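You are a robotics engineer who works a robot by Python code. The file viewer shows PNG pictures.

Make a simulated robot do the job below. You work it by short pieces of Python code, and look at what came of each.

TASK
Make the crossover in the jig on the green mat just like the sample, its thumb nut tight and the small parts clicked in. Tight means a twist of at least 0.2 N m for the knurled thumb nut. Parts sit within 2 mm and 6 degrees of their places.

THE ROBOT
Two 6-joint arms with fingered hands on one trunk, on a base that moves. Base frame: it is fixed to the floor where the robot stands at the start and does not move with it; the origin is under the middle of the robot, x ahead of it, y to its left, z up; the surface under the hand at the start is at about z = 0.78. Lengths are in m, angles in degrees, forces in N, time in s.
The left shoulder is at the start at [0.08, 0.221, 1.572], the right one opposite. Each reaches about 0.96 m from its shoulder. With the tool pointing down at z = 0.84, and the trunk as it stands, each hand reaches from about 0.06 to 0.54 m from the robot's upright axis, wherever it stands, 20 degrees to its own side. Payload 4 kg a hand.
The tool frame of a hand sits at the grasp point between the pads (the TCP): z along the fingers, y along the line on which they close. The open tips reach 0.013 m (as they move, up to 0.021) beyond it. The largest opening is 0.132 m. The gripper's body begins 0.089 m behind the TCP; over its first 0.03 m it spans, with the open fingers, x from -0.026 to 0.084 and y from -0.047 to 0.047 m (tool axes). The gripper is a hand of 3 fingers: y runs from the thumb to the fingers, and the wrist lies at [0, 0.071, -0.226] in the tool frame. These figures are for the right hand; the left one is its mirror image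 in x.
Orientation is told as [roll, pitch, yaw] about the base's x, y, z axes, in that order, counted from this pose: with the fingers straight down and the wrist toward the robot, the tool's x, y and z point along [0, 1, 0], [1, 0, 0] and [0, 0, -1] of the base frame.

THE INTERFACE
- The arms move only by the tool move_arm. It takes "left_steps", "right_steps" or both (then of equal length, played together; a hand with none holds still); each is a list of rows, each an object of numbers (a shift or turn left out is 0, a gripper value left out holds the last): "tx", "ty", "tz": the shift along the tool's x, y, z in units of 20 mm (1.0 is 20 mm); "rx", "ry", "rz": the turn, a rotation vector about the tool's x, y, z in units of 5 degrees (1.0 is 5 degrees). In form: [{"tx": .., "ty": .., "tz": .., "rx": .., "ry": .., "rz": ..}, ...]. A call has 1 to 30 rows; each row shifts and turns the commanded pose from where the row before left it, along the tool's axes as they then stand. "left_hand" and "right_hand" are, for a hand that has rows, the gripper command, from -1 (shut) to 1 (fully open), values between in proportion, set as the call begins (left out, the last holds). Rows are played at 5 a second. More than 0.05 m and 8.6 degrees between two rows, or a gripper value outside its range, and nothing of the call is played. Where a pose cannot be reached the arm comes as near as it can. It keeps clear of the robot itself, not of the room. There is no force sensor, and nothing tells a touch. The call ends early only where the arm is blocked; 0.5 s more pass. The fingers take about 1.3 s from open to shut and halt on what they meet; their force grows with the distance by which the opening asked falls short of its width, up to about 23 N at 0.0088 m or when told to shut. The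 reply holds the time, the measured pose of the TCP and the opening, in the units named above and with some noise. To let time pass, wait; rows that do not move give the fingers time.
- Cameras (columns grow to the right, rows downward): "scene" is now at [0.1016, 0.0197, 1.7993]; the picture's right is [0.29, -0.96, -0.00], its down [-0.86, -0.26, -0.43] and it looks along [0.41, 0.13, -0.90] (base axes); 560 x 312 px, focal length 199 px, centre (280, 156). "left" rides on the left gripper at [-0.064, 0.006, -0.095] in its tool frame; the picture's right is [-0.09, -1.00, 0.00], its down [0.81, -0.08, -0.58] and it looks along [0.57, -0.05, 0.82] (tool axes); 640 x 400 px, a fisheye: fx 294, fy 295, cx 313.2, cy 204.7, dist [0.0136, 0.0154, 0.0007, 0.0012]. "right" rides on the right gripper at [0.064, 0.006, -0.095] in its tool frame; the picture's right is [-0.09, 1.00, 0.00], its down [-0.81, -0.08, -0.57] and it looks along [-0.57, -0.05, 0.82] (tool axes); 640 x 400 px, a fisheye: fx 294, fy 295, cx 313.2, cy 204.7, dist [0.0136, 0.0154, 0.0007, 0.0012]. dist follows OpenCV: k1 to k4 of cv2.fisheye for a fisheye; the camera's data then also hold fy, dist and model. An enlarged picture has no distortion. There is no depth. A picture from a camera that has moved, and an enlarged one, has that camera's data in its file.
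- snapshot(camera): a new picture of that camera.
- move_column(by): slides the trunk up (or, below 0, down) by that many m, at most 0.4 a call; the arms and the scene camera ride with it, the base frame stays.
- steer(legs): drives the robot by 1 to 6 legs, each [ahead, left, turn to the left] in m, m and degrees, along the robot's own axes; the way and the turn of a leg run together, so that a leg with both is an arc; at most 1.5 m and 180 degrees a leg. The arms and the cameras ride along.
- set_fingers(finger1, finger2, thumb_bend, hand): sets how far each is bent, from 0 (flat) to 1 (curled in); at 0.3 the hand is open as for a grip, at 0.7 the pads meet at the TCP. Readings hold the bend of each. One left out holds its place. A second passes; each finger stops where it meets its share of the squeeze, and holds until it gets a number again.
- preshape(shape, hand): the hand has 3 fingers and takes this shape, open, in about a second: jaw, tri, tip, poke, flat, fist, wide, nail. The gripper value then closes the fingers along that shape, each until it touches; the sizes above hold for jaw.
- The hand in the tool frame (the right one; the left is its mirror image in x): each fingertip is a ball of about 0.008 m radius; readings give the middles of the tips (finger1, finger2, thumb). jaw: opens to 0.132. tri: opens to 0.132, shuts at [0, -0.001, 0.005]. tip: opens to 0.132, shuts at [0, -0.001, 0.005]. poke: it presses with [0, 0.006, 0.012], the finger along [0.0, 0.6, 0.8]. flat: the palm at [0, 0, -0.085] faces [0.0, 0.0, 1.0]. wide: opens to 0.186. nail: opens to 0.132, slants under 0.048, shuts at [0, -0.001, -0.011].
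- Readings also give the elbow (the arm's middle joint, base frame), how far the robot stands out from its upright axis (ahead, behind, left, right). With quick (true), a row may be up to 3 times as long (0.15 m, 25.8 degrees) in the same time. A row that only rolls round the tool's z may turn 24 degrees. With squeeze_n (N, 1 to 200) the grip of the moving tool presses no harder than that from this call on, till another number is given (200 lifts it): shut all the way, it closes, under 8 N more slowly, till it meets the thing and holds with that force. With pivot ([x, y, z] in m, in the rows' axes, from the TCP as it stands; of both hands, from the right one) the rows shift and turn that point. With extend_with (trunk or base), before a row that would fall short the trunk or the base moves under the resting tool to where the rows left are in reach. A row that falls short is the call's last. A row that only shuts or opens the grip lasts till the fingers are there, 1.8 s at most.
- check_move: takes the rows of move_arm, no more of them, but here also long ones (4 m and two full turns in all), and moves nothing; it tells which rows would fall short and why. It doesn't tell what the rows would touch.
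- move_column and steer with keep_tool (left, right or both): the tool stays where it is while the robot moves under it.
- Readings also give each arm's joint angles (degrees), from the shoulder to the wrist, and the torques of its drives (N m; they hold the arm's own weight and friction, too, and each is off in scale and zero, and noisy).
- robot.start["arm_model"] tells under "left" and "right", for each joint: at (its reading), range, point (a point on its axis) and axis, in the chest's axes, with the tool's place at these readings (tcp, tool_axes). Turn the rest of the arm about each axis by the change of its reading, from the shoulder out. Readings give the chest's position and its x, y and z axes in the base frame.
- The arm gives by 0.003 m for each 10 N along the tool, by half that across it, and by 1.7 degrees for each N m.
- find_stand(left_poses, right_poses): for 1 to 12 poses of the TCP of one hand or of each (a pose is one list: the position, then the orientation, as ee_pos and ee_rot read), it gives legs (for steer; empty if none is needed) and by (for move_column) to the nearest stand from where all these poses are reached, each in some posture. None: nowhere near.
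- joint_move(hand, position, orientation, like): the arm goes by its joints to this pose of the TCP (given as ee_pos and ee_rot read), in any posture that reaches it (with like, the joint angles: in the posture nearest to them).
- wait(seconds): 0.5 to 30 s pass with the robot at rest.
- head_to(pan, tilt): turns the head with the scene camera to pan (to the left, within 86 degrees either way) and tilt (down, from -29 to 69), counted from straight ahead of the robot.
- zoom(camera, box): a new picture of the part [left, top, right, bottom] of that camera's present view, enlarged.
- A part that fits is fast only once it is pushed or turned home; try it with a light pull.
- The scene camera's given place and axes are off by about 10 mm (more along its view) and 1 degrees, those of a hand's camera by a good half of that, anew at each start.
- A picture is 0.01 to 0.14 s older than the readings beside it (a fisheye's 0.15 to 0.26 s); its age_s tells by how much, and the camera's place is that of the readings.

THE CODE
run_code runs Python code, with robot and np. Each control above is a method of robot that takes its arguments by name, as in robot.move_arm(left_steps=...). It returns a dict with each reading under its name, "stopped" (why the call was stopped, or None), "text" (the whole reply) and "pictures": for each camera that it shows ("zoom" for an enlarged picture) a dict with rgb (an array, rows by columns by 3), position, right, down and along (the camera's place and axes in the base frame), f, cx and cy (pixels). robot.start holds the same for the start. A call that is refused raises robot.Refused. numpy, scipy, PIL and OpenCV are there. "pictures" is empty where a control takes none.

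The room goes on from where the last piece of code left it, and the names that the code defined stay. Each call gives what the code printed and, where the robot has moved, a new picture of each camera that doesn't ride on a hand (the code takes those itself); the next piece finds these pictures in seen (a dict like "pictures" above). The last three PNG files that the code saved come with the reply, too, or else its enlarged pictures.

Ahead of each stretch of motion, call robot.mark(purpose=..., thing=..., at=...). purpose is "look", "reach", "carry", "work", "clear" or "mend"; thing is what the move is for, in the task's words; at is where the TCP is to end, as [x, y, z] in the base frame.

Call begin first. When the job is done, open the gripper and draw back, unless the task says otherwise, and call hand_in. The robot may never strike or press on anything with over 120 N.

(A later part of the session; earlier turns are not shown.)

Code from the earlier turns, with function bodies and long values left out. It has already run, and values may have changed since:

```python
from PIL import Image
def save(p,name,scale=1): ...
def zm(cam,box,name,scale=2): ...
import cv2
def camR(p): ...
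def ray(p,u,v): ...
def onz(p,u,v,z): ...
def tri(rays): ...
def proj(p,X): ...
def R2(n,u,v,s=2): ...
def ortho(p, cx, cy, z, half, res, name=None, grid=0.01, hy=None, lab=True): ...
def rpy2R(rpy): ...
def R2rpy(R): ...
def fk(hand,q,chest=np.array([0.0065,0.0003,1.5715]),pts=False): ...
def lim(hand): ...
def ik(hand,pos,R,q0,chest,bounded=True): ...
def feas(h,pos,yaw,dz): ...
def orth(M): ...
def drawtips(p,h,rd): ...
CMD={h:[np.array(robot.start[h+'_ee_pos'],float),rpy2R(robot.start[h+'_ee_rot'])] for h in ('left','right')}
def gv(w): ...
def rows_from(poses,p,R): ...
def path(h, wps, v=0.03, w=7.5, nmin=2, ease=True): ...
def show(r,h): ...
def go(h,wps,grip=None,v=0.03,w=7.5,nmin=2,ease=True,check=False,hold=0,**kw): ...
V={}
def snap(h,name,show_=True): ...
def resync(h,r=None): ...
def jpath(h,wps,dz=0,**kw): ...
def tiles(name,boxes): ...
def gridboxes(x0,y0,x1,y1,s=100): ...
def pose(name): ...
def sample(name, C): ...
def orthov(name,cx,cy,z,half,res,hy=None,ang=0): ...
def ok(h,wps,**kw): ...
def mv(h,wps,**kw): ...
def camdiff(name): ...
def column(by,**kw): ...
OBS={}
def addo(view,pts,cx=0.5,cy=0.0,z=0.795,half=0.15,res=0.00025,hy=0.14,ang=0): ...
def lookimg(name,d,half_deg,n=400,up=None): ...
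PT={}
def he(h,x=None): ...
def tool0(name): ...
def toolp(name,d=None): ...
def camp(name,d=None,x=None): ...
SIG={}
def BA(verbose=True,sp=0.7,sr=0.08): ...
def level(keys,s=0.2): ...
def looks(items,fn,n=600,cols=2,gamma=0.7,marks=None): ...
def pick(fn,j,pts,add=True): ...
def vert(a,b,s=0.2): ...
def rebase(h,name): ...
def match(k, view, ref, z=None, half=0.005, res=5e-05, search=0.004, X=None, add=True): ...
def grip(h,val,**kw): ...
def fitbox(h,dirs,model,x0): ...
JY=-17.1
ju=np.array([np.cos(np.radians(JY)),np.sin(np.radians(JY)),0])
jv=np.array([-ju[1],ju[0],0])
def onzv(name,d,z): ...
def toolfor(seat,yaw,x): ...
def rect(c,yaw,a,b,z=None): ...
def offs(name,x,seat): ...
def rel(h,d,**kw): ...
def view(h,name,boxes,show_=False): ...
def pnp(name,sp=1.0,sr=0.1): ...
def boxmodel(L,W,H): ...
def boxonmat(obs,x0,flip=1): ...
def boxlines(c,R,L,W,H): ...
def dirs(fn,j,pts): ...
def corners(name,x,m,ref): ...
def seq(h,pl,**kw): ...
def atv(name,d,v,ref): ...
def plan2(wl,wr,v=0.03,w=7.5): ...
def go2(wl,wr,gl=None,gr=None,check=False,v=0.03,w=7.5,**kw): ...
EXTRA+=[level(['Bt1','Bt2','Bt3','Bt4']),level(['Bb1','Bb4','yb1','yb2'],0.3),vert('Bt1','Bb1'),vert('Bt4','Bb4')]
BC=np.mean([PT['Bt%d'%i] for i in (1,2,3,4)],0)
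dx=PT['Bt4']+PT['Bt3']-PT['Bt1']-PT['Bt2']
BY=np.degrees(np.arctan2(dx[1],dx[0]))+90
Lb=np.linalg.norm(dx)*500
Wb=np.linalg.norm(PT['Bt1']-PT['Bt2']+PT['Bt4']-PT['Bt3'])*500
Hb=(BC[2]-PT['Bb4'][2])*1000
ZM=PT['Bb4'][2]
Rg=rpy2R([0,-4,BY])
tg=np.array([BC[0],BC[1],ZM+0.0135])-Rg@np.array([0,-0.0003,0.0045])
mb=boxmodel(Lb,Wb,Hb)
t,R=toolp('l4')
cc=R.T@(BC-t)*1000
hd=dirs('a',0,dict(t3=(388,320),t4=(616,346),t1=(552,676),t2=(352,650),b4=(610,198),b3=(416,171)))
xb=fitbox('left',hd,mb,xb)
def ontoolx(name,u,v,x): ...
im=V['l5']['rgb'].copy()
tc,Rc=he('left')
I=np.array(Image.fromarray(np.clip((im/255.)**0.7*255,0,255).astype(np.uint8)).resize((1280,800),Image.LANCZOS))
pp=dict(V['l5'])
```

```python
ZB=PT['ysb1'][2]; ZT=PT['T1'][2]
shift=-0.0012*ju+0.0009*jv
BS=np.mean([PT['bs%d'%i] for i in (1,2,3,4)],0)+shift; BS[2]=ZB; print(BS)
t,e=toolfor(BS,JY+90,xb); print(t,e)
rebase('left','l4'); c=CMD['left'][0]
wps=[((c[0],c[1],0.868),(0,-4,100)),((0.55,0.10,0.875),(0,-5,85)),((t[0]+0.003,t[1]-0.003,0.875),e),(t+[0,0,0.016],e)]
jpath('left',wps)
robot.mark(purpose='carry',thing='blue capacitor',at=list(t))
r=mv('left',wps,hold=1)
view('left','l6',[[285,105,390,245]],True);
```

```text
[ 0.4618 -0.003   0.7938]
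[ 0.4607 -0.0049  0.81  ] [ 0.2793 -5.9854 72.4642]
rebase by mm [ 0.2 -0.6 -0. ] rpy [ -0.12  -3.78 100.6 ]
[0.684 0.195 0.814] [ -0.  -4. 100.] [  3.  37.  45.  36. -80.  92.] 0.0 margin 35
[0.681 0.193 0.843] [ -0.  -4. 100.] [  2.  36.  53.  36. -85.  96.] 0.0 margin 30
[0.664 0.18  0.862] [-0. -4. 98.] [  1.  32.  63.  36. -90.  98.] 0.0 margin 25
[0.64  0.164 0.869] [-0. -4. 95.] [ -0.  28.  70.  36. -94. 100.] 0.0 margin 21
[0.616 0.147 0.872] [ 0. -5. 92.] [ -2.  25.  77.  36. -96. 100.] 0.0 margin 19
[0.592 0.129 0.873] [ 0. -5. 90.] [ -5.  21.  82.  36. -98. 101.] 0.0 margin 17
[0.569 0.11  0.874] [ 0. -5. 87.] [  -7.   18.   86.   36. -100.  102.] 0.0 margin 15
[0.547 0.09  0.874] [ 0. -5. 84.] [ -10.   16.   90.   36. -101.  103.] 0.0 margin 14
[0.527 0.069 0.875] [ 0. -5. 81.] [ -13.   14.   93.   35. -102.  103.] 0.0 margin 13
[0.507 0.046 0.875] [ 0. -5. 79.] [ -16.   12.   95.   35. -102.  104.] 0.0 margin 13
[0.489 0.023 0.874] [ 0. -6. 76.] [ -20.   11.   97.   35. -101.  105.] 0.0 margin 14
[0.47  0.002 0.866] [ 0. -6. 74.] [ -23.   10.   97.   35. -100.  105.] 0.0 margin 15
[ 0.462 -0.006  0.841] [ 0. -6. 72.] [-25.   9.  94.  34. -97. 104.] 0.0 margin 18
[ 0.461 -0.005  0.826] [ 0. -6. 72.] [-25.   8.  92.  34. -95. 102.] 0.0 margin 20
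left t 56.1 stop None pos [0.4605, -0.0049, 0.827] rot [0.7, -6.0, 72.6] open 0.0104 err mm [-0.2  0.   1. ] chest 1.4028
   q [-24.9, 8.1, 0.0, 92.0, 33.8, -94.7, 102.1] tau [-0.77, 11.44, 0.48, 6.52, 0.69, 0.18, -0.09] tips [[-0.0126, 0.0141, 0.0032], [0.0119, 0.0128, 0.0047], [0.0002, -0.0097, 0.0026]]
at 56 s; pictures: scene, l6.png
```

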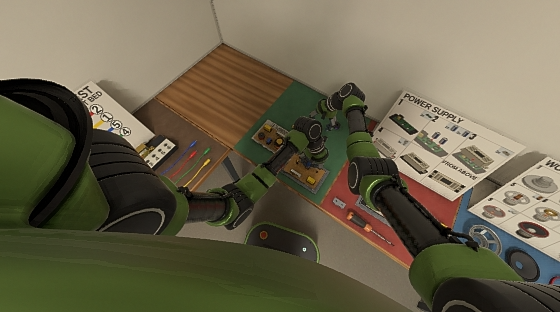

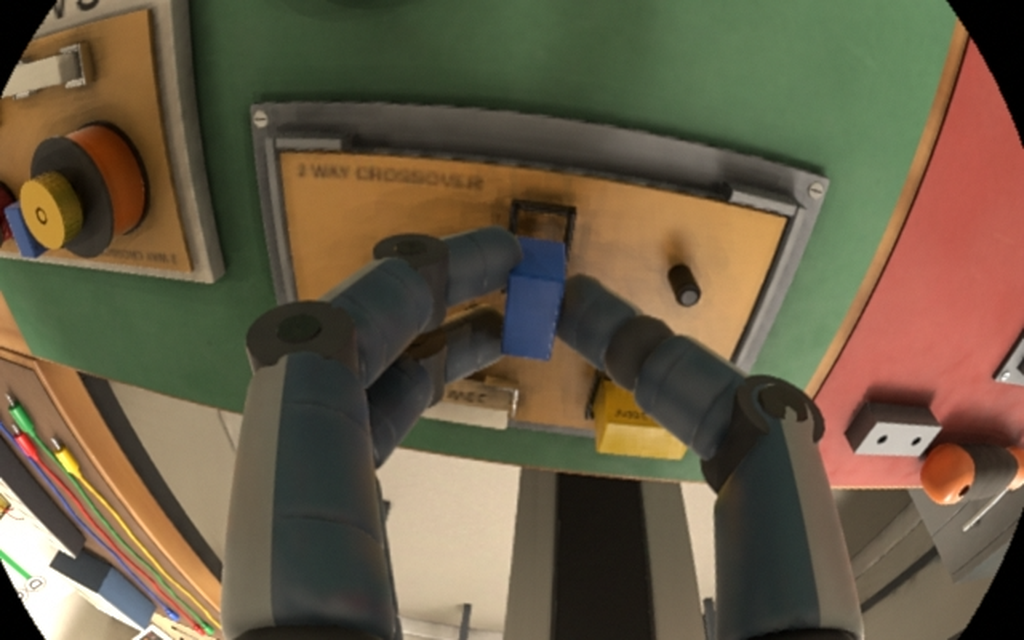

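```python
tiles('l6',[[135,50,195,105],[480,92,540,147],[400,150,460,205],[0,105,60,160],[275,220,345,285]])
view('right','r25',[[300,270,400,370]],True)
looks([('l6',BS+0.012*ju+[0,0,0.005],0.014),('l6',toolp('l6')[0]+[0,0,-0.004],0.022),('l6',PT['scrA'],0.014),('l6',PT['scrB'],0.014),('l6',PT['peg'],0.014),('l6',PT['snut'],0.02)],'a',n=450,cols=3,marks=[PT[k] for k in ('scrA','scrB','snut')]+[PT[k]+shift for k in ('peg','bs1','bs2')])
looks([('r25',BS+[0,0,0.02],0.06)],'b',n=900,cols=1)
```

```text
at 56 s; pictures: r25.png, a.png, b.png
```

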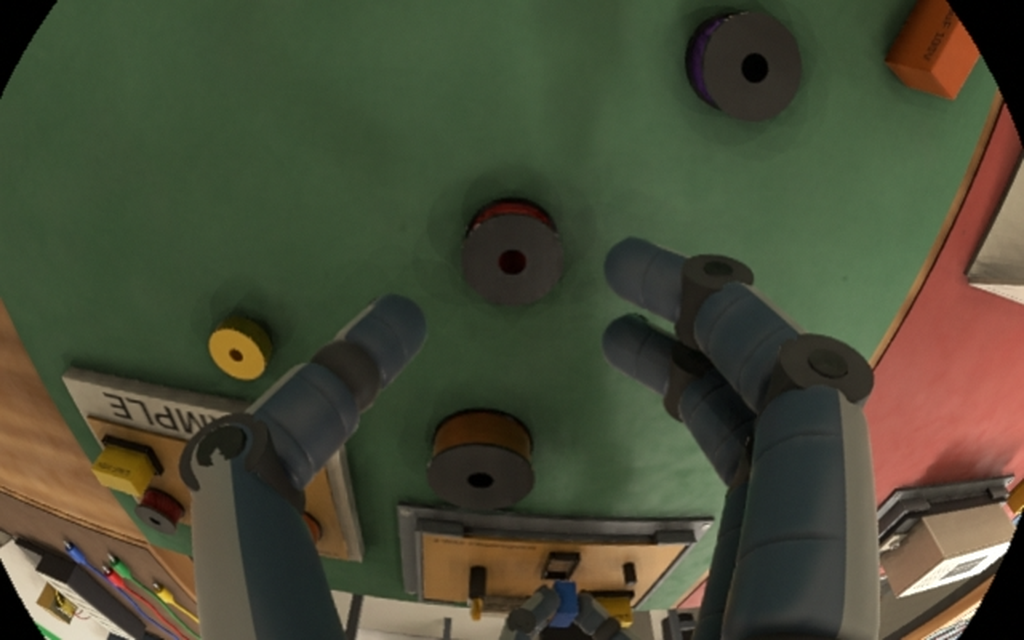

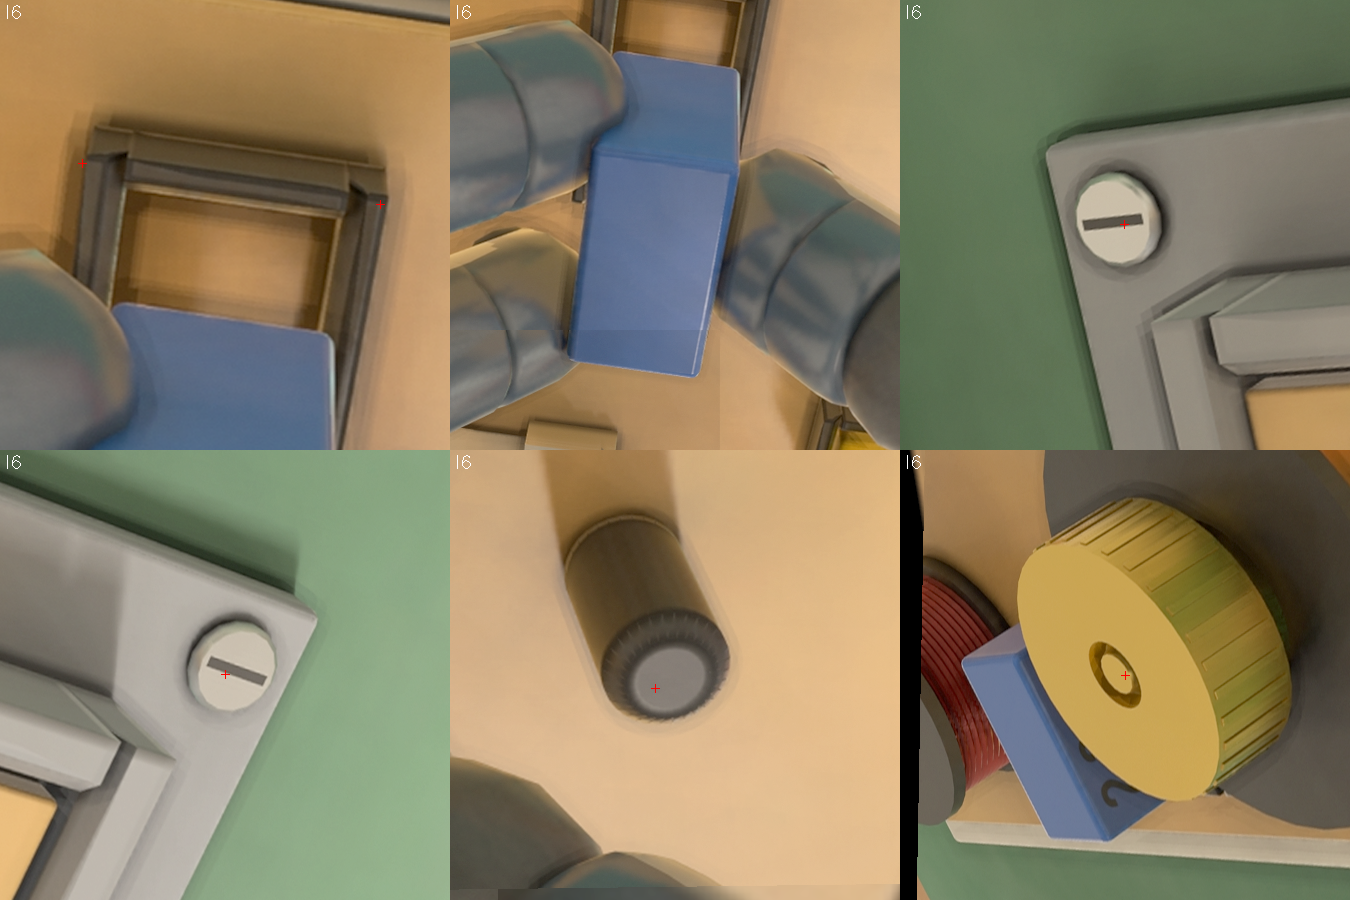

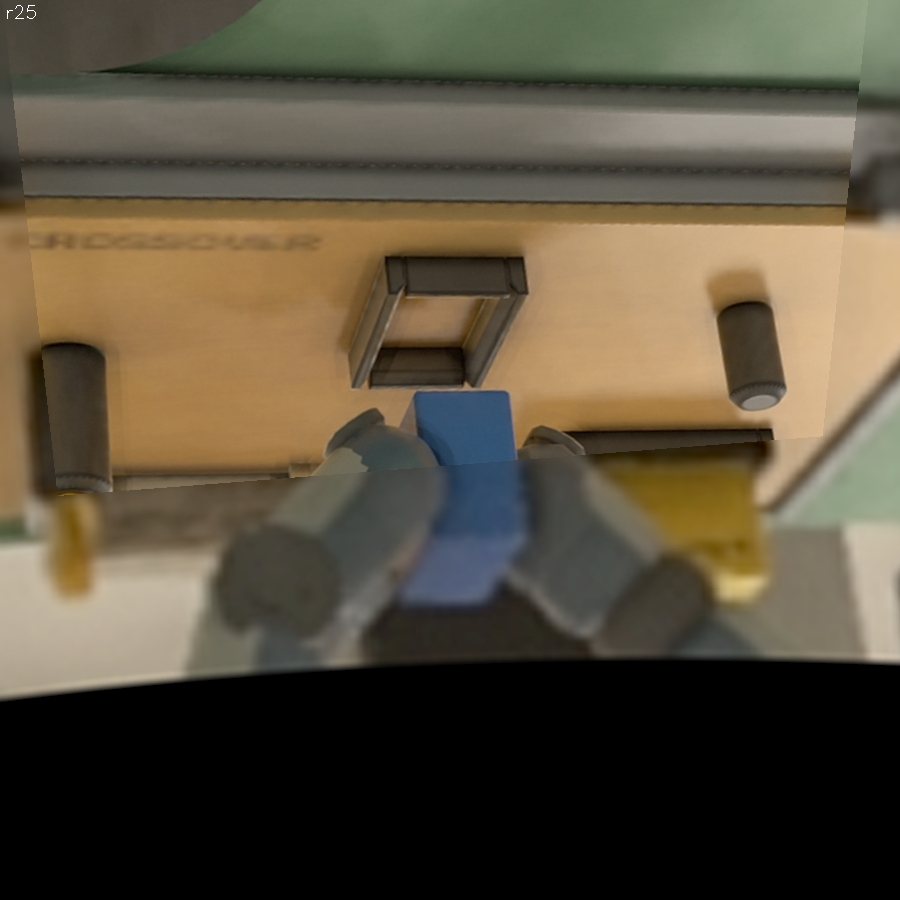

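```python
pick('a',2,dict(scrA=(1113,222))); pick('a',3,dict(scrB=(236,671))); pick('a',5,dict(snut=(1115,674)))
pick('a',0,dict(m1=(87,156),m2=(388,196))); pick('a',4,dict(mpeg=(669,676)))
pick('a',1,dict(hb3=(615,50),hb4=(740,68)))
hd=dirs('a',1,dict(b3=(615,50),b4=(740,68),t3=(593,150),t4=(738,169),t1=(699,379),t2=(567,360)))
pick('b',0,dict(m1=(387,293),m2=(528,294),mpeg=(760,401),hb3=(414,392),hb4=(510,391)))
tiles('r25',[[228,295,283,350],[272,272,330,330],[290,135,350,195],[120,190,180,250]])
looks([('r25',PT['scrA'],0.014),('r25',PT['big'],0.03),('r25',PT['red'],0.02),('r25',PT['nut'],0.02)],'c',n=450,marks=[PT[k] for k in ('scrA','big','red','nut')])
```

```text
at 56 s; pictures: c.png
```

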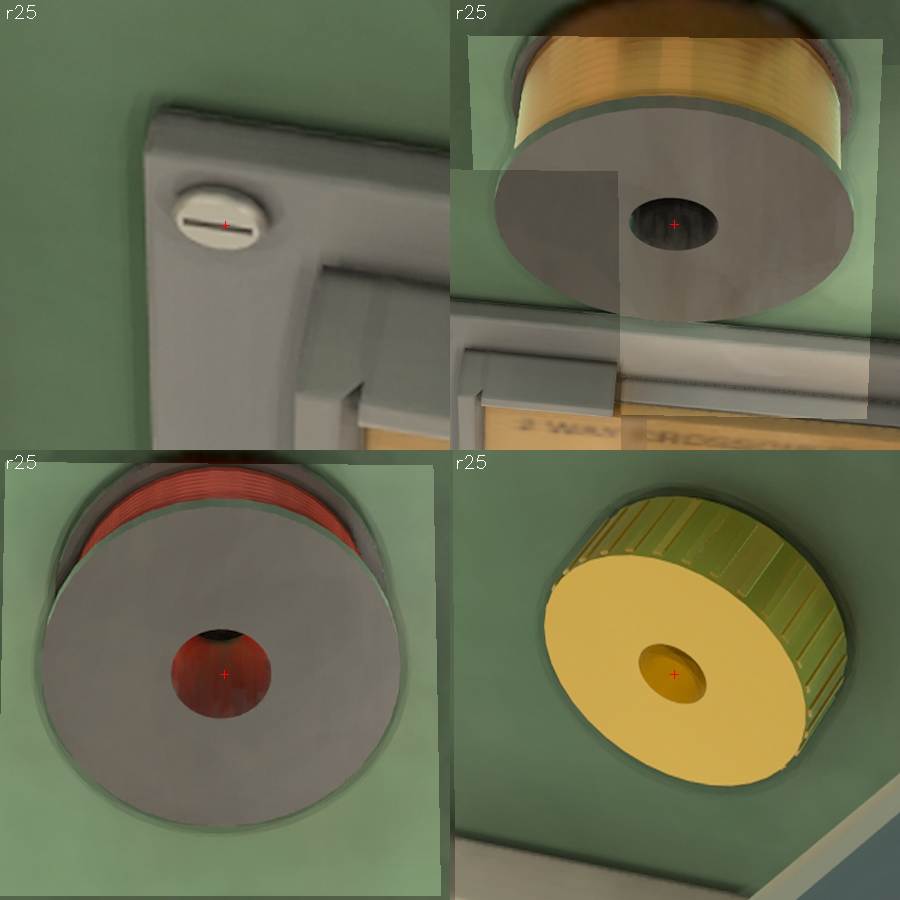

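```python
pick('c',0,dict(scrA=(218,227))); pick('c',1,dict(big=(673,224))); pick('c',2,dict(red=(221,674))); pick('c',3,dict(nut=(672,674)))
OBS.pop('r24',None)
EXTRA+=[level(['m1','m2','T1','T4'],0.15),level(['mpeg','peg'],0.2)]
BA(False,sp=1.0); ZB=PT['ysb1'][2]; ZT=PT['T1'][2]; print(ZB,ZT)
def uvz(P): return np.round([P@ju*1000,P@jv*1000,(P[2]-ZB)*1000],2)
for k in ('m1','m2','bs1','bs2','bs3','bs4','mpeg','peg','hb3','hb4','stud'): print(k,uvz(PT[k]))
xb=fitbox('left',hd,mb,xb)
Ls=((PT['bs1']+PT['bs2']-PT['bs3']-PT['bs4'])/2)@ju
BS=(PT['m1']+PT['m2'])/2-Ls/2*ju; BS[2]=ZB; print(uvz(BS),Ls)
offs('l6',xb,BS); corners('l6',xb,mb,BS); print(uvz(PT['hb3'])-uvz(BS),uvz(PT['hb4'])-uvz(BS))
```

```text
HE right [ 3.39 -1.91 -0.98 -0.15 -0.61 -0.15] [0.38 0.37 0.52 0.09 0.08 0.08]
HE left [ 1.43 10.69 -2.48  0.01  0.44  0.11] [0.42 0.44 0.56 0.1  0.11 0.09]
0.7936211451008648 0.7986085620217613
m1 [457.24 142.11   4.92]
m2 [457.43 123.43   4.96]
bs1 [457.95 141.31   5.12]
bs2 [458.01 122.76   5.14]
bs3 [428.36 122.78   5.09]
bs4 [428.3  141.4    5.07]
mpeg [440.36  86.84  13.01]
peg [440.44  86.14  13.01]
hb3 [453.3  138.95  16.94]
hb4 [453.29 126.32  16.98]
stud [426.63 181.44  33.47]
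fit [-0.6   0.25 16.    7.25 -1.48 -0.46] rms 0.059
[442.51 132.77   0.  ] 0.029655405250785326
offset u,v,z mm [-1.4  -0.18 16.11] rpy [-0.76  1.14 73.01]
t1 [-13.49  -6.23  36.41]
t2 [-13.52   6.63  36.15]
t3 [10.16  6.68 36.46]
t4 [10.19 -6.18 36.72]
b1 [-13.22  -6.64  16.08]
b2 [-13.25   6.22  15.82]
b3 [10.43  6.27 16.13]
b4 [10.46 -6.59 16.39]
[10.79  6.18 16.94] [10.78 -6.45 16.98]
at 56 s; pictures: none, as the robot has not moved
```

```python
t,R=toolp('l6'); xb2=xb.copy(); xb2[:3]+=R.T@(0.3*ju+np.array([0,0,0.7]))
rebase('left','l6')
t,e=toolfor(BS,JY+90,xb2); print(t,e)
r=mv('left',[(t+[0,0,0.0075],e)],v=0.004,w=2,hold=1)
view('left','l7',[[295,115,385,240],[135,55,195,110],[485,95,545,155],[405,155,470,215]])
view('right','r26',[[315,330,390,400]]); V['r26']['cal']=V['r25']['cal']
looks([('l7',BS+0.012*ju+[0,0,0.005],0.014),('l7',toolp('l7')[0]+[0,0,-0.004],0.022),('l7',PT['scrA'],0.014),('l7',PT['scrB'],0.014),('l7',PT['mpeg'],0.014),('r26',BS+[0,0,0.008],0.022)],'a',n=450,cols=3,marks=[PT[k] for k in ('scrA','scrB','m1','m2','mpeg')])
```

```text
rebase by mm [-1.1  0.2 -0.3] rpy [ 0.75 -6.11 72.54]
[ 0.4608 -0.0052  0.8088] [ 1.5204 -7.2476 72.34  ]
left t 57.3 stop None pos [0.4624, -0.0069, 0.8155] rot [1.4, -7.0, 72.6] open 0.0104 err mm [ 1.6 -1.7 -0.8] chest 1.4028
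   q [-25.3, 8.9, 0.0, 89.6, 32.9, -93.9, 102.0] tau [0.28, 12.34, -0.06, 5.53, 0.69, 0.19, -0.2] tips [[-0.0121, 0.0121, 0.0047], [0.0127, 0.0132, 0.0038], [0.0, -0.0108, 0.0024]]
at 57 s; pictures: scene, a.png
```

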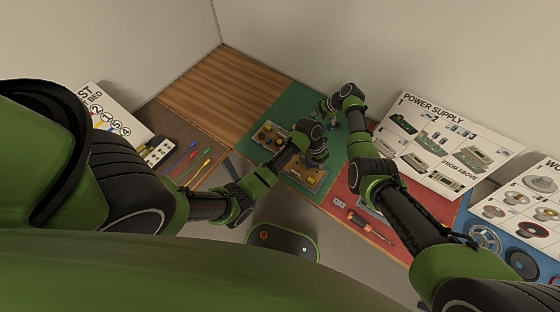

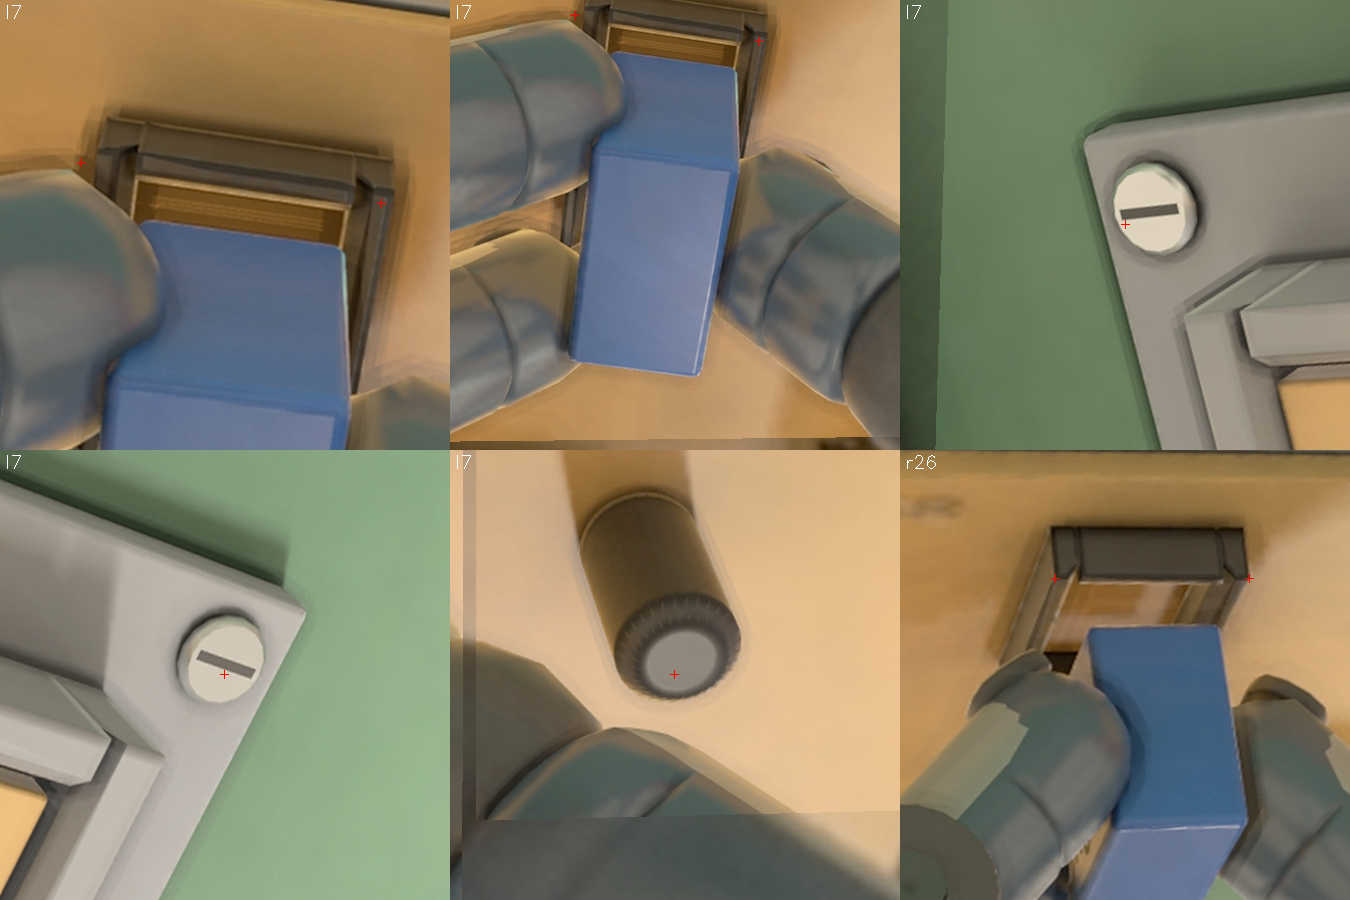

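```python
pick('a',0,dict(m1=(98,148),m2=(394,189))); pick('a',2,dict(scrA=(1150,212))); pick('a',3,dict(scrB=(226,665))); pick('a',4,dict(mpeg=(681,662)))
pnp('l7'); OBS.pop('l7')
hd=dirs('a',1,dict(b3=(612,50),b4=(737,68),t3=(594,149),t4=(739,168),t1=(700,378),t2=(569,360)))
xb=fitbox('left',hd,mb,xb); offs('l7',xb,BS)
A=pick('a',0,dict(b3=(143,220),b4=(346,249)),add=False); B=pick('a',5,dict(b3=(1089,628),b4=(1222,625)),add=False)
for k in A:
    X,er=tri([A[k],B[k]]); print(k,uvz(X)-uvz(BS),np.round(np.array(er)*1000,2))
```

```text
l7 pnp [ 0.81  1.79  2.11  0.05 -0.02  0.03] rms 0.6 tcp [ 0.4611 -0.0057  0.8173] vs cmd mm [ 0.31 -0.51  1.08]
fit [-0.4   0.25 16.19  6.32 -1.12 -0.54] rms 0.044
offset u,v,z mm [-0.01 -0.43  7.69] rpy [ 0.13 -0.66 73.13]
b3 [12.21  5.91  8.84] [0.11 0.11]
b4 [12.19 -6.82  8.58] [0.07 0.07]
at 57 s; pictures: none, as the robot has not moved
```

```python
robot.mark(purpose='work',thing='blue capacitor',at=list(t))
r=rel('left',0.0004*jv-0.0001*ju+[0,0,-0.0145],v=0.003,hold=1)
view('left','l8',[[295,115,385,240],[135,55,195,115],[485,95,550,160]])
view('right','r27',[[315,330,390,400]]); V['r27']['cal']=V['r25']['cal']
def boxfull(c,R,L,W,H):
    m=boxmodel(L,W,H); P={k:np.array(c)+R@v*1e-3 for k,v in m.items()}
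    return [np.array([P[k] for k in ('t1','t2','t3','t4','t1')])]
looks([('l8',BS+[0,0,0.012],0.025),('r27',BS+[0,0,0.008],0.022)],'a',n=650,cols=2,marks=[PT[k] for k in ('m1','m2')]+boxfull(BS,rpy2R([0,0,JY+90]),Lb,Wb,Hb))
```

```text
left t 58.7 stop None pos [0.4615, -0.0069, 0.8079] rot [1.1, -6.8, 72.4] open 0.0109 err mm [ 0.6 -2.1  6.1] chest 1.4029
   q [-25.2, 8.8, 0.0, 88.1, 33.0, -92.3, 100.9] tau [0.52, 8.3, 0.37, 1.78, 0.09, 0.51, -0.37] tips [[-0.0121, 0.0121, 0.0047], [0.0127, 0.0132, 0.0038], [-0.0005, -0.0098, 0.0033]]
at 59 s; pictures: scene, a.png
```

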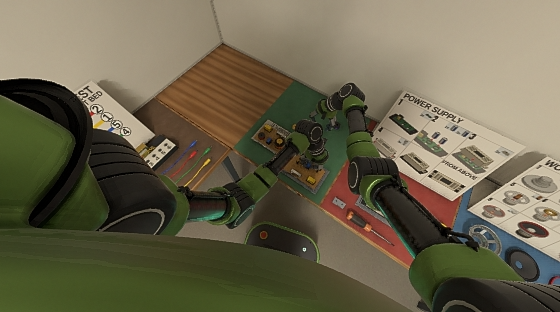

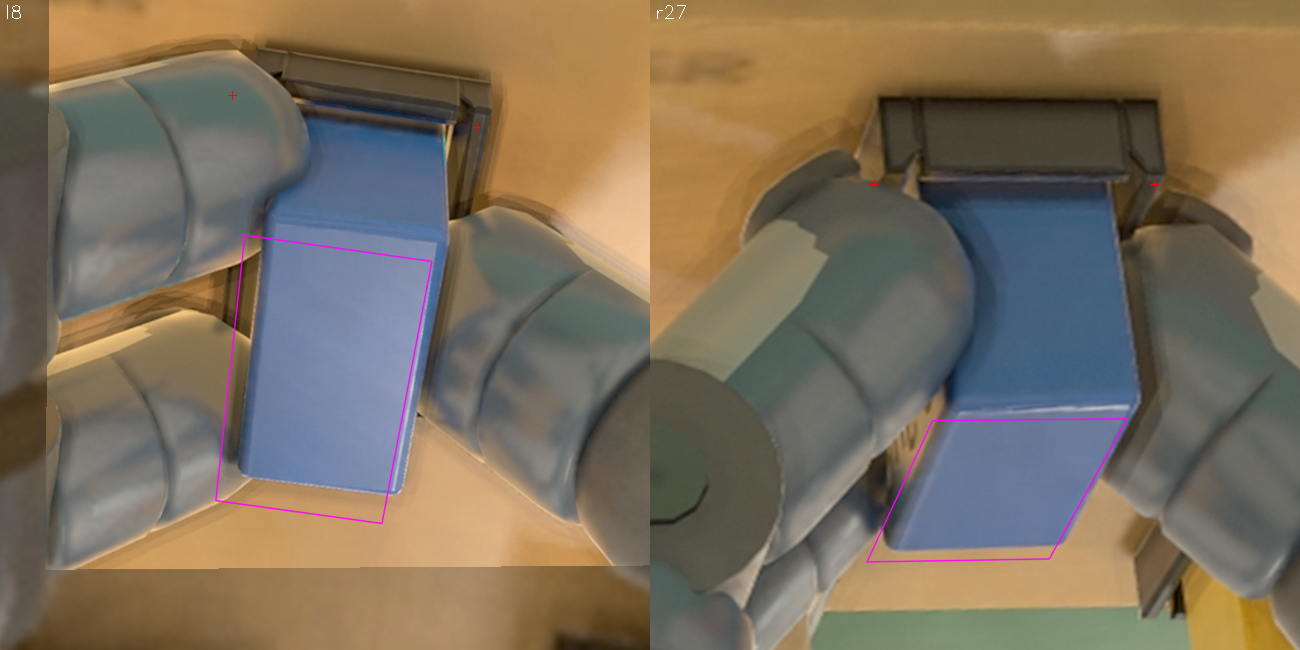

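```python
r=rel('left',[0,0,0.0088],v=0.003,hold=1)
view('right','r28',[[315,330,390,400],[350,310,420,360]]); V['r28']['cal']=V['r25']['cal']
looks([('r27',BS+[0,0,0.006],0.026),('r28',BS+[0,0,0.006],0.026)],'a',n=650,cols=2,marks=[PT[k] for k in ('m1','m2')]+boxfull(BS,rpy2R([0,0,JY+90]),Lb,Wb,Hb))
```

```text
left t 60.3 stop None pos [0.4613, -0.0063, 0.8107] rot [1.4, -6.9, 72.5] open 0.0109 err mm [ 0.4 -1.5  0.1] chest 1.4025
   q [-25.3, 8.8, 0.0, 88.9, 32.9, -93.1, 101.5] tau [0.07, 12.69, 0.22, 6.07, 0.7, 0.09, -0.12] tips [[-0.0121, 0.0121, 0.0047], [0.0127, 0.0132, 0.0038], [0.0002, -0.0109, 0.0026]]
at 60 s; pictures: scene, a.png
```

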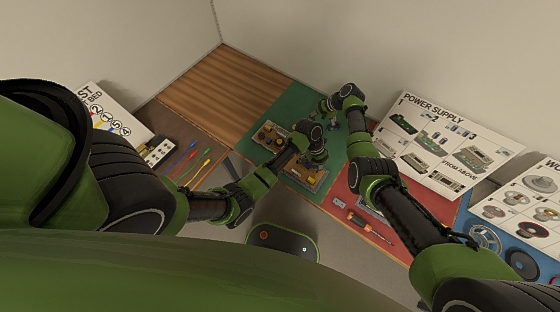

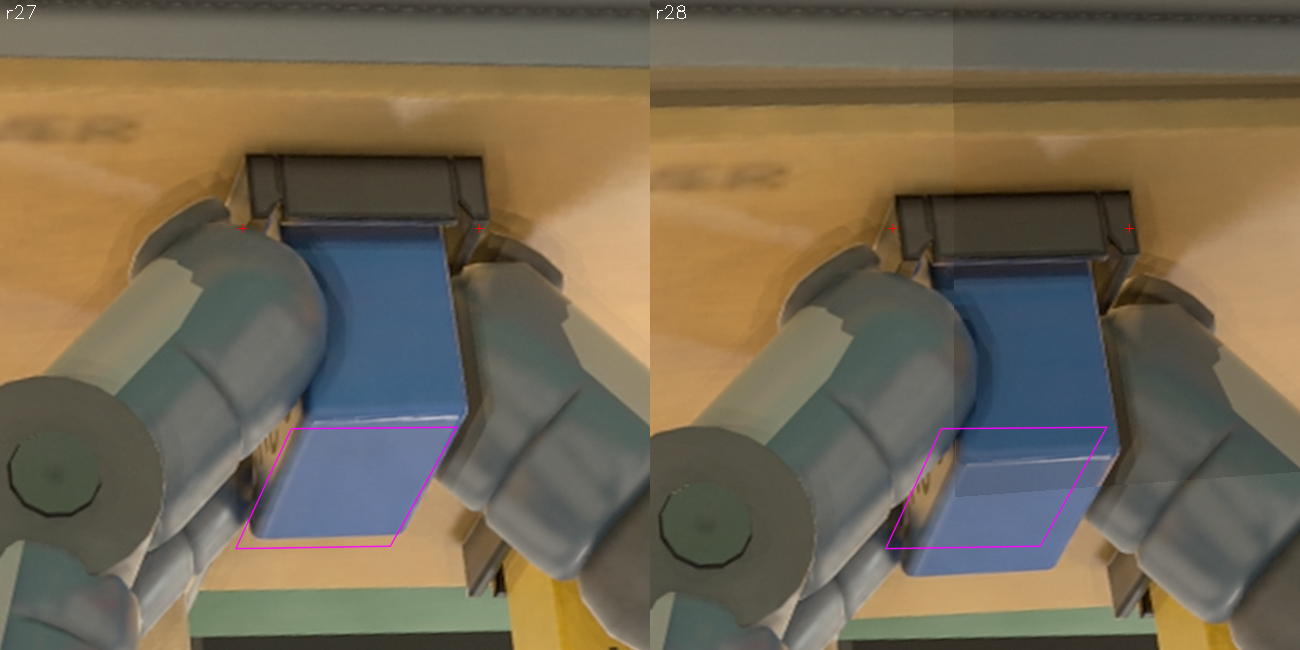

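```python
r=rel('left',[0,0,-0.0032],v=0.003)
robot.mark(purpose='clear',thing='blue capacitor',at=[0.555,0.15,0.90])
r=grip('left',gv(0.0195))
ims=[]
for name,k,half in (('r25','red',0.02),('r25','nut',0.02),('r25','big',0.03),('l6','mpeg',0.01)):
    im,_,_=orthov(name,PT[k][0],PT[k][1],PT[k][2],half,2*half/600); ims.append(np.clip((im/255.)**0.7*255,0,255).astype(np.uint8))
Image.fromarray(np.vstack([np.hstack(ims[:2]),np.hstack(ims[2:])])).save('o.png')
print(PT['red'],PT['nut'],PT['big'],PT['Bb4'])
view('right','r29',[[315,330,390,400],[350,310,420,360]]); V['r29']['cal']=V['r25']['cal']
looks([('r29',BS+[0,0,0.006],0.04)],'a',n=800,cols=1,marks=[PT[k] for k in ('m1','m2')]+boxfull(BS,rpy2R([0,0,JY+90]),Lb,Wb,Hb))
```

```text
left t 61.1 stop None pos [0.4618, -0.0051, 0.8081] rot [1.3, -6.8, 72.5] open 0.011 err mm [ 0.9 -0.3  0.7] chest 1.4025
   q [-25.3, 8.7, 0.0, 88.5, 33.0, -92.6, 101.2] tau [1.23, 11.14, -0.03, 5.63, 0.53, 0.05, -0.13] tips [[-0.0121, 0.0121, 0.0047], [0.0127, 0.0132, 0.0038], [0.0002, -0.0109, 0.0026]]
left t 62.2 stop None pos [0.4616, -0.0054, 0.8076] rot [1.4, -6.9, 72.4] open 0.0178 err mm [ 0.7 -0.6  0.2] chest 1.4025
   q [-25.4, 8.8, 0.0, 88.3, 32.8, -92.6, 101.2] tau [0.22, 12.54, 0.52, 5.63, 0.62, 0.15, -0.18] tips [[-0.0116, 0.0156, 0.0053], [0.0122, 0.0167, 0.0051], [0.0006, -0.0147, 0.0027]]
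[ 0.6689 -0.0073  0.7967] [0.6476 0.1109 0.7936] [0.57   0.0232 0.8027] [0.6964 0.191  0.7811]
at 62 s; pictures: scene, o.png, a.png
```

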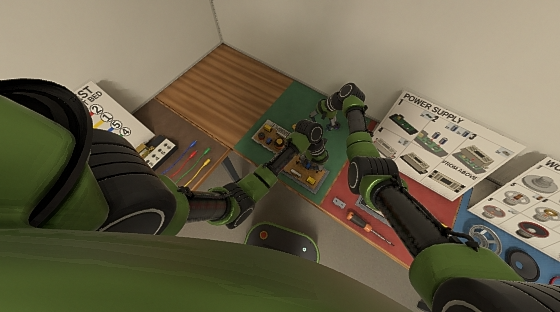

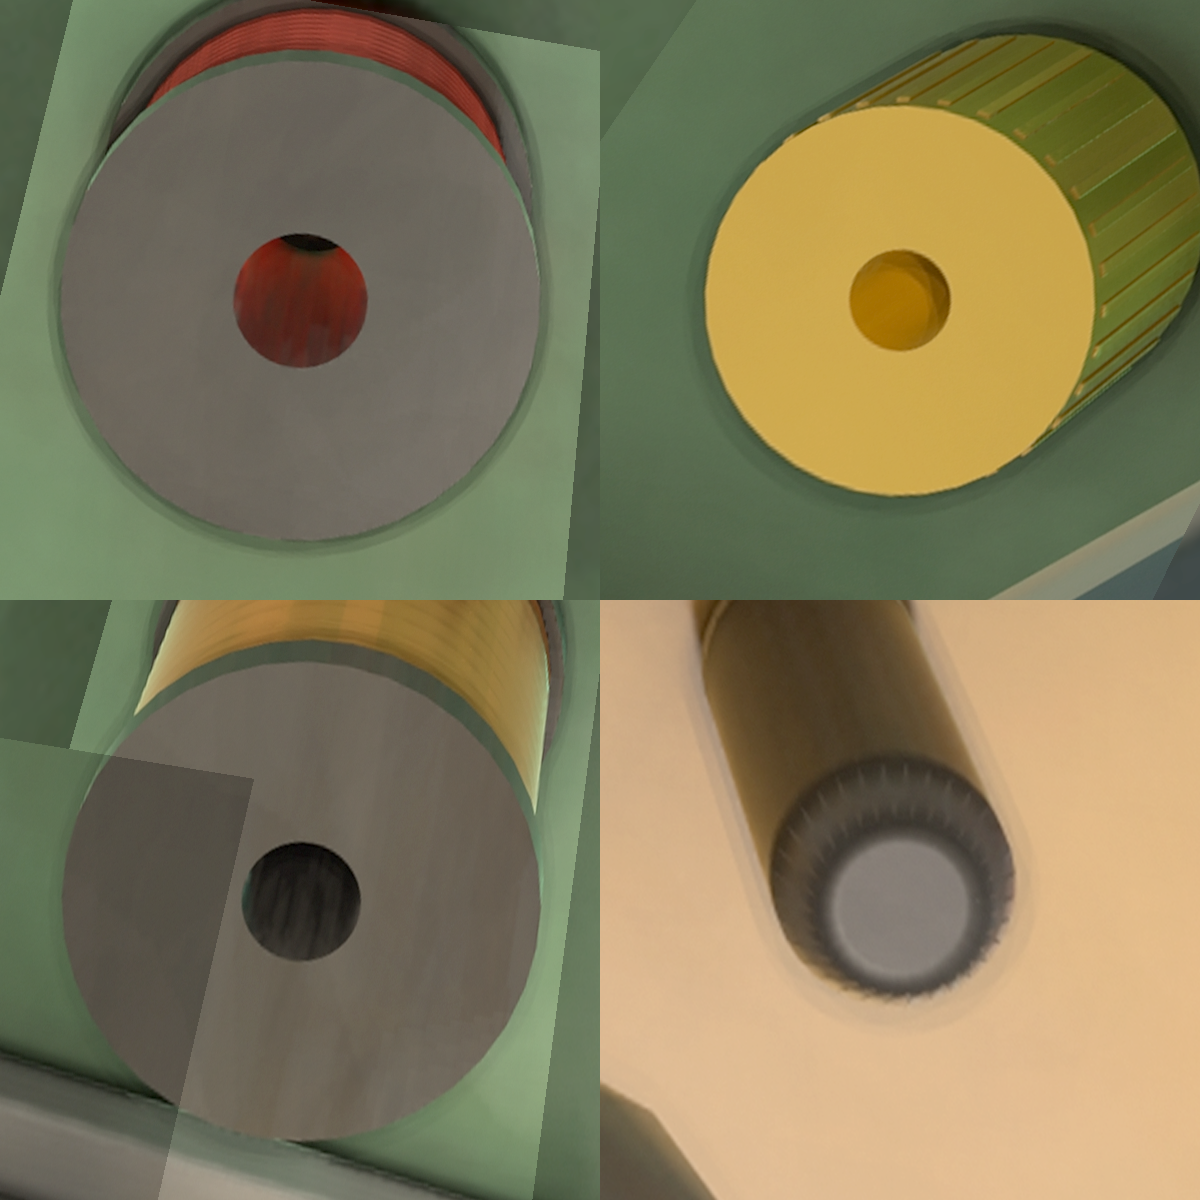

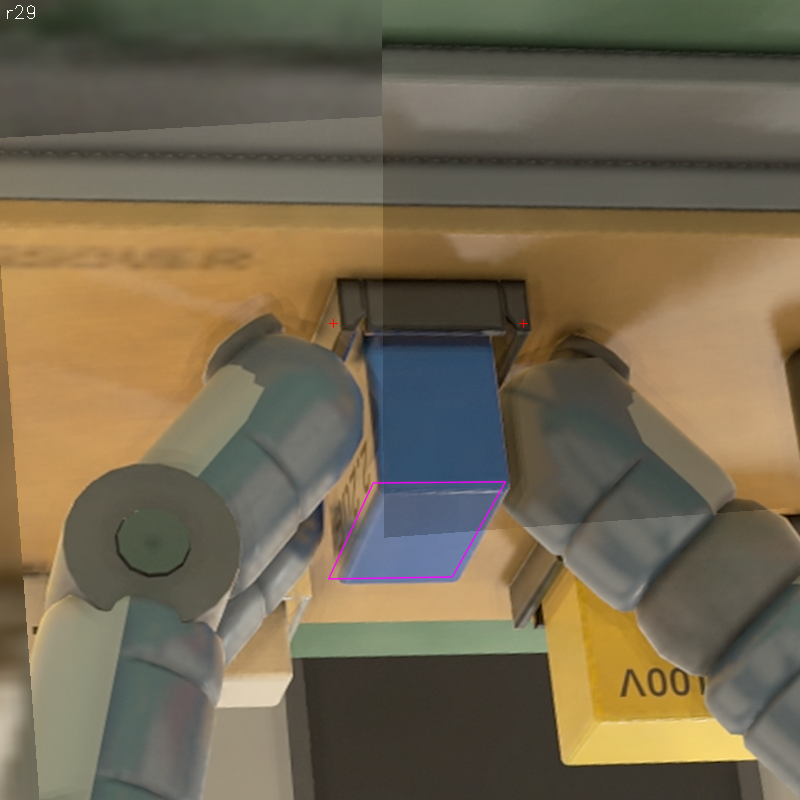

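```python
rebase('right','r25'); c=CMD['left'][0]; e=R2rpy(CMD['left'][1])
ZM=0.7809
Rg=rpy2R([0,-3,-95]); tg=np.array([PT['red'][0],PT['red'][1],ZM+0.0105])-Rg@np.array([0,0.0015,0.0045])
wl=[((c[0],c[1]+0.001,0.875),(1,-6,73)),((0.50,0.07,0.89),(0,-4,78)),((0.55,0.14,0.89),(0,-3,85))]
wr=[(tg,(0,-3,-95))]
jpath('left',wl)
robot.mark(purpose='reach',thing='red coil',at=list(tg))
r=go2(wl,wr,gl=gv(0.025),gr=gv(0.042))
view('right','r30',[[260,125,385,255],[270,310,335,375],[85,205,155,275]],True)
looks([('r30',PT['red'],0.028),('r30',PT['big'],0.03),('r30',PT['nut'],0.02)],'a',n=450,cols=3,marks=[PT[k] for k in ('scrA','big','red','nut')])
```

```text
rebase by mm [ 0.  -0.6  1.1] rpy [  0.09   0.24 -94.68]
[ 0.461 -0.005  0.822] [ 1. -7. 72.] [-25.   9.  90.  33. -95. 102.] 0.0 margin 20
[ 0.461 -0.003  0.85 ] [ 1. -6. 73.] [-25.  10.  94.  34. -99. 105.] 0.0 margin 16
[0.468 0.01  0.873] [ 1. -6. 74.] [ -22.   10.   98.   35. -102.  106.] 0.0 margin 13
[0.481 0.034 0.883] [ 0. -5. 76.] [ -19.   10.   99.   36. -104.  105.] 0.0 margin 11
[0.494 0.058 0.887] [ 0. -4. 77.] [ -15.   11.   99.   37. -105.  104.] 0.0 margin 10
[0.509 0.082 0.889] [ 0. -4. 79.] [ -11.   12.   98.   38. -106.  102.] 0.0 margin 9
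[0.525 0.105 0.89 ] [ 0. -3. 82.] [  -8.   13.   96.   38. -106.  101.] 0.0 margin 9
[0.542 0.128 0.89 ] [ 0. -3. 84.] [  -4.   15.   93.   39. -106.  100.] 0.0 margin 9
[0.55 0.14 0.89] [-0. -3. 85.] [  -3.   16.   92.   39. -106.   99.] 0.0 margin 9
left t 65.3 stop None pos [0.5504, 0.1402, 0.89] rot [-0.2, -2.7, 84.8] open 0.026 err mm [0.4 0.2 0. ] chest 1.4026
   q [-2.7, 15.3, 0.0, 92.8, 38.8, -105.7, 99.0] tau [0.16, 13.9, -0.02, 5.39, 0.62, 0.13, -0.15] tips [[-0.0128, 0.0197, 0.005], [0.0112, 0.0206, 0.0049], [-0.0007, -0.0221, 0.004]]
right t 65.3 stop None pos [0.6703, -0.0053, 0.7975] rot [-0.2, -3.1, -95.0] open 0.0409 err mm [1.2 0.3 1.7] chest 1.4026
   q [-15.0, 42.8, 0.0, 32.3, 38.1, -66.1, 97.0] tau [-0.01, 16.36, -0.84, 8.02, 0.38, -0.55, -0.03] tips [[0.0123, 0.0289, 0.0056], [-0.0125, 0.029, 0.0052], [0.0004, -0.0294, 0.0056]]
at 65 s; pictures: scene, r30.png, a.png
```

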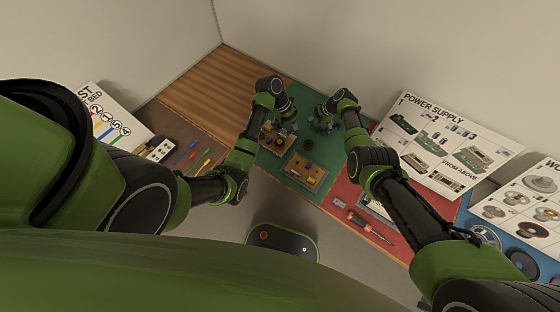

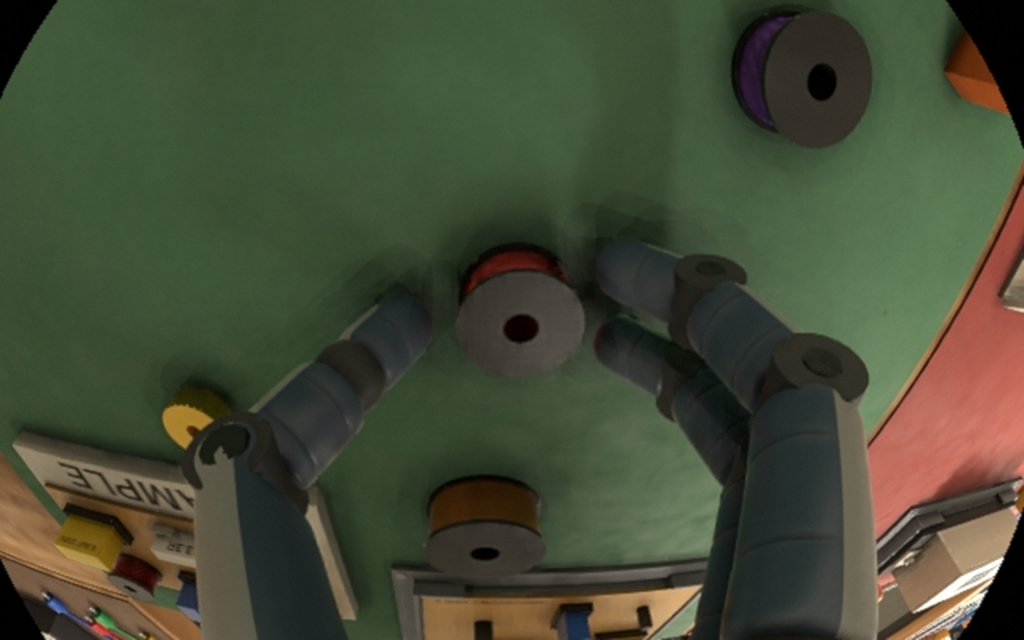

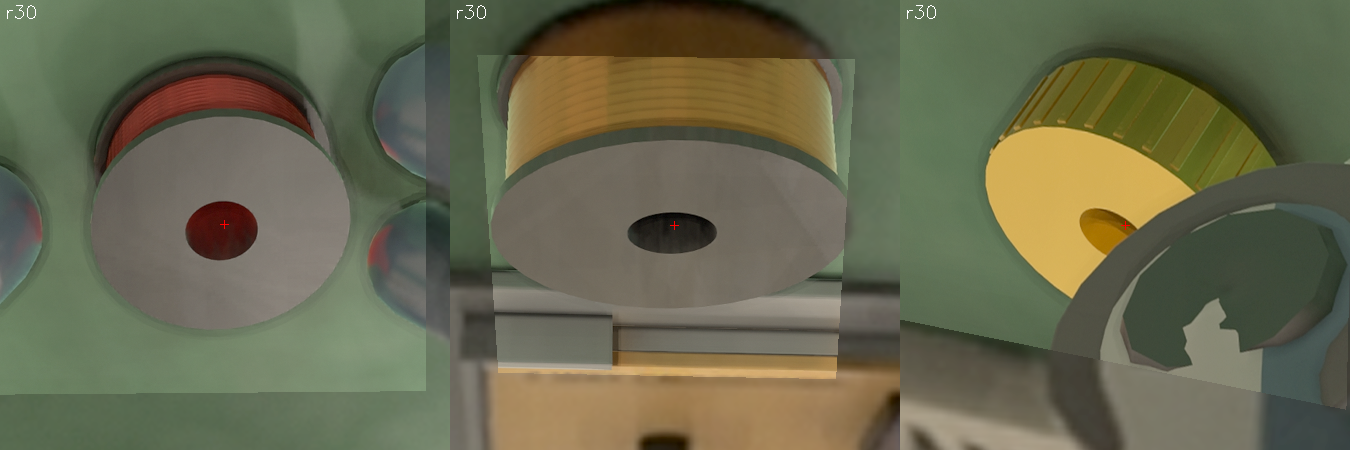

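```python
pick('a',0,dict(red=(221,231))); pick('a',1,dict(big=(672,233)))
pnp('r30'); t,R=toolp('r30'); cc=R.T@(PT['red']-t)*1000; print(cc)
if abs(cc[0])<2 and -2.5<cc[2]<1.5:
    r=grip('right',-1.0)
    view('right','r31',[[265,135,380,250]])
    looks([('r31',PT['red'],0.026)],'a',n=1000,cols=1,marks=[PT['red']])
```

```text
r30 pnp [ 0.41 -1.03 -1.25 -0.01 -0.01 -0.03] rms 0.19 tcp [ 0.6696 -0.0058  0.7957] vs cmd mm [ 0.49 -0.18 -0.12]
[-0.5016  1.6446 -0.8758]
right t 67.4 stop None pos [0.6701, -0.005, 0.7966] rot [-0.4, -3.2, -95.1] open 0.0245 err mm [1.  0.6 0.8] chest 1.4025
   q [-15.1, 43.1, 0.0, 31.7, 38.1, -65.9, 96.9] tau [-0.32, 19.84, -0.27, 8.89, 0.61, 0.04, -0.17] tips [[0.0118, 0.0206, 0.0052], [-0.0124, 0.0197, 0.0048], [-0.0003, -0.0194, 0.0026]]
at 67 s; pictures: scene, a.png
```

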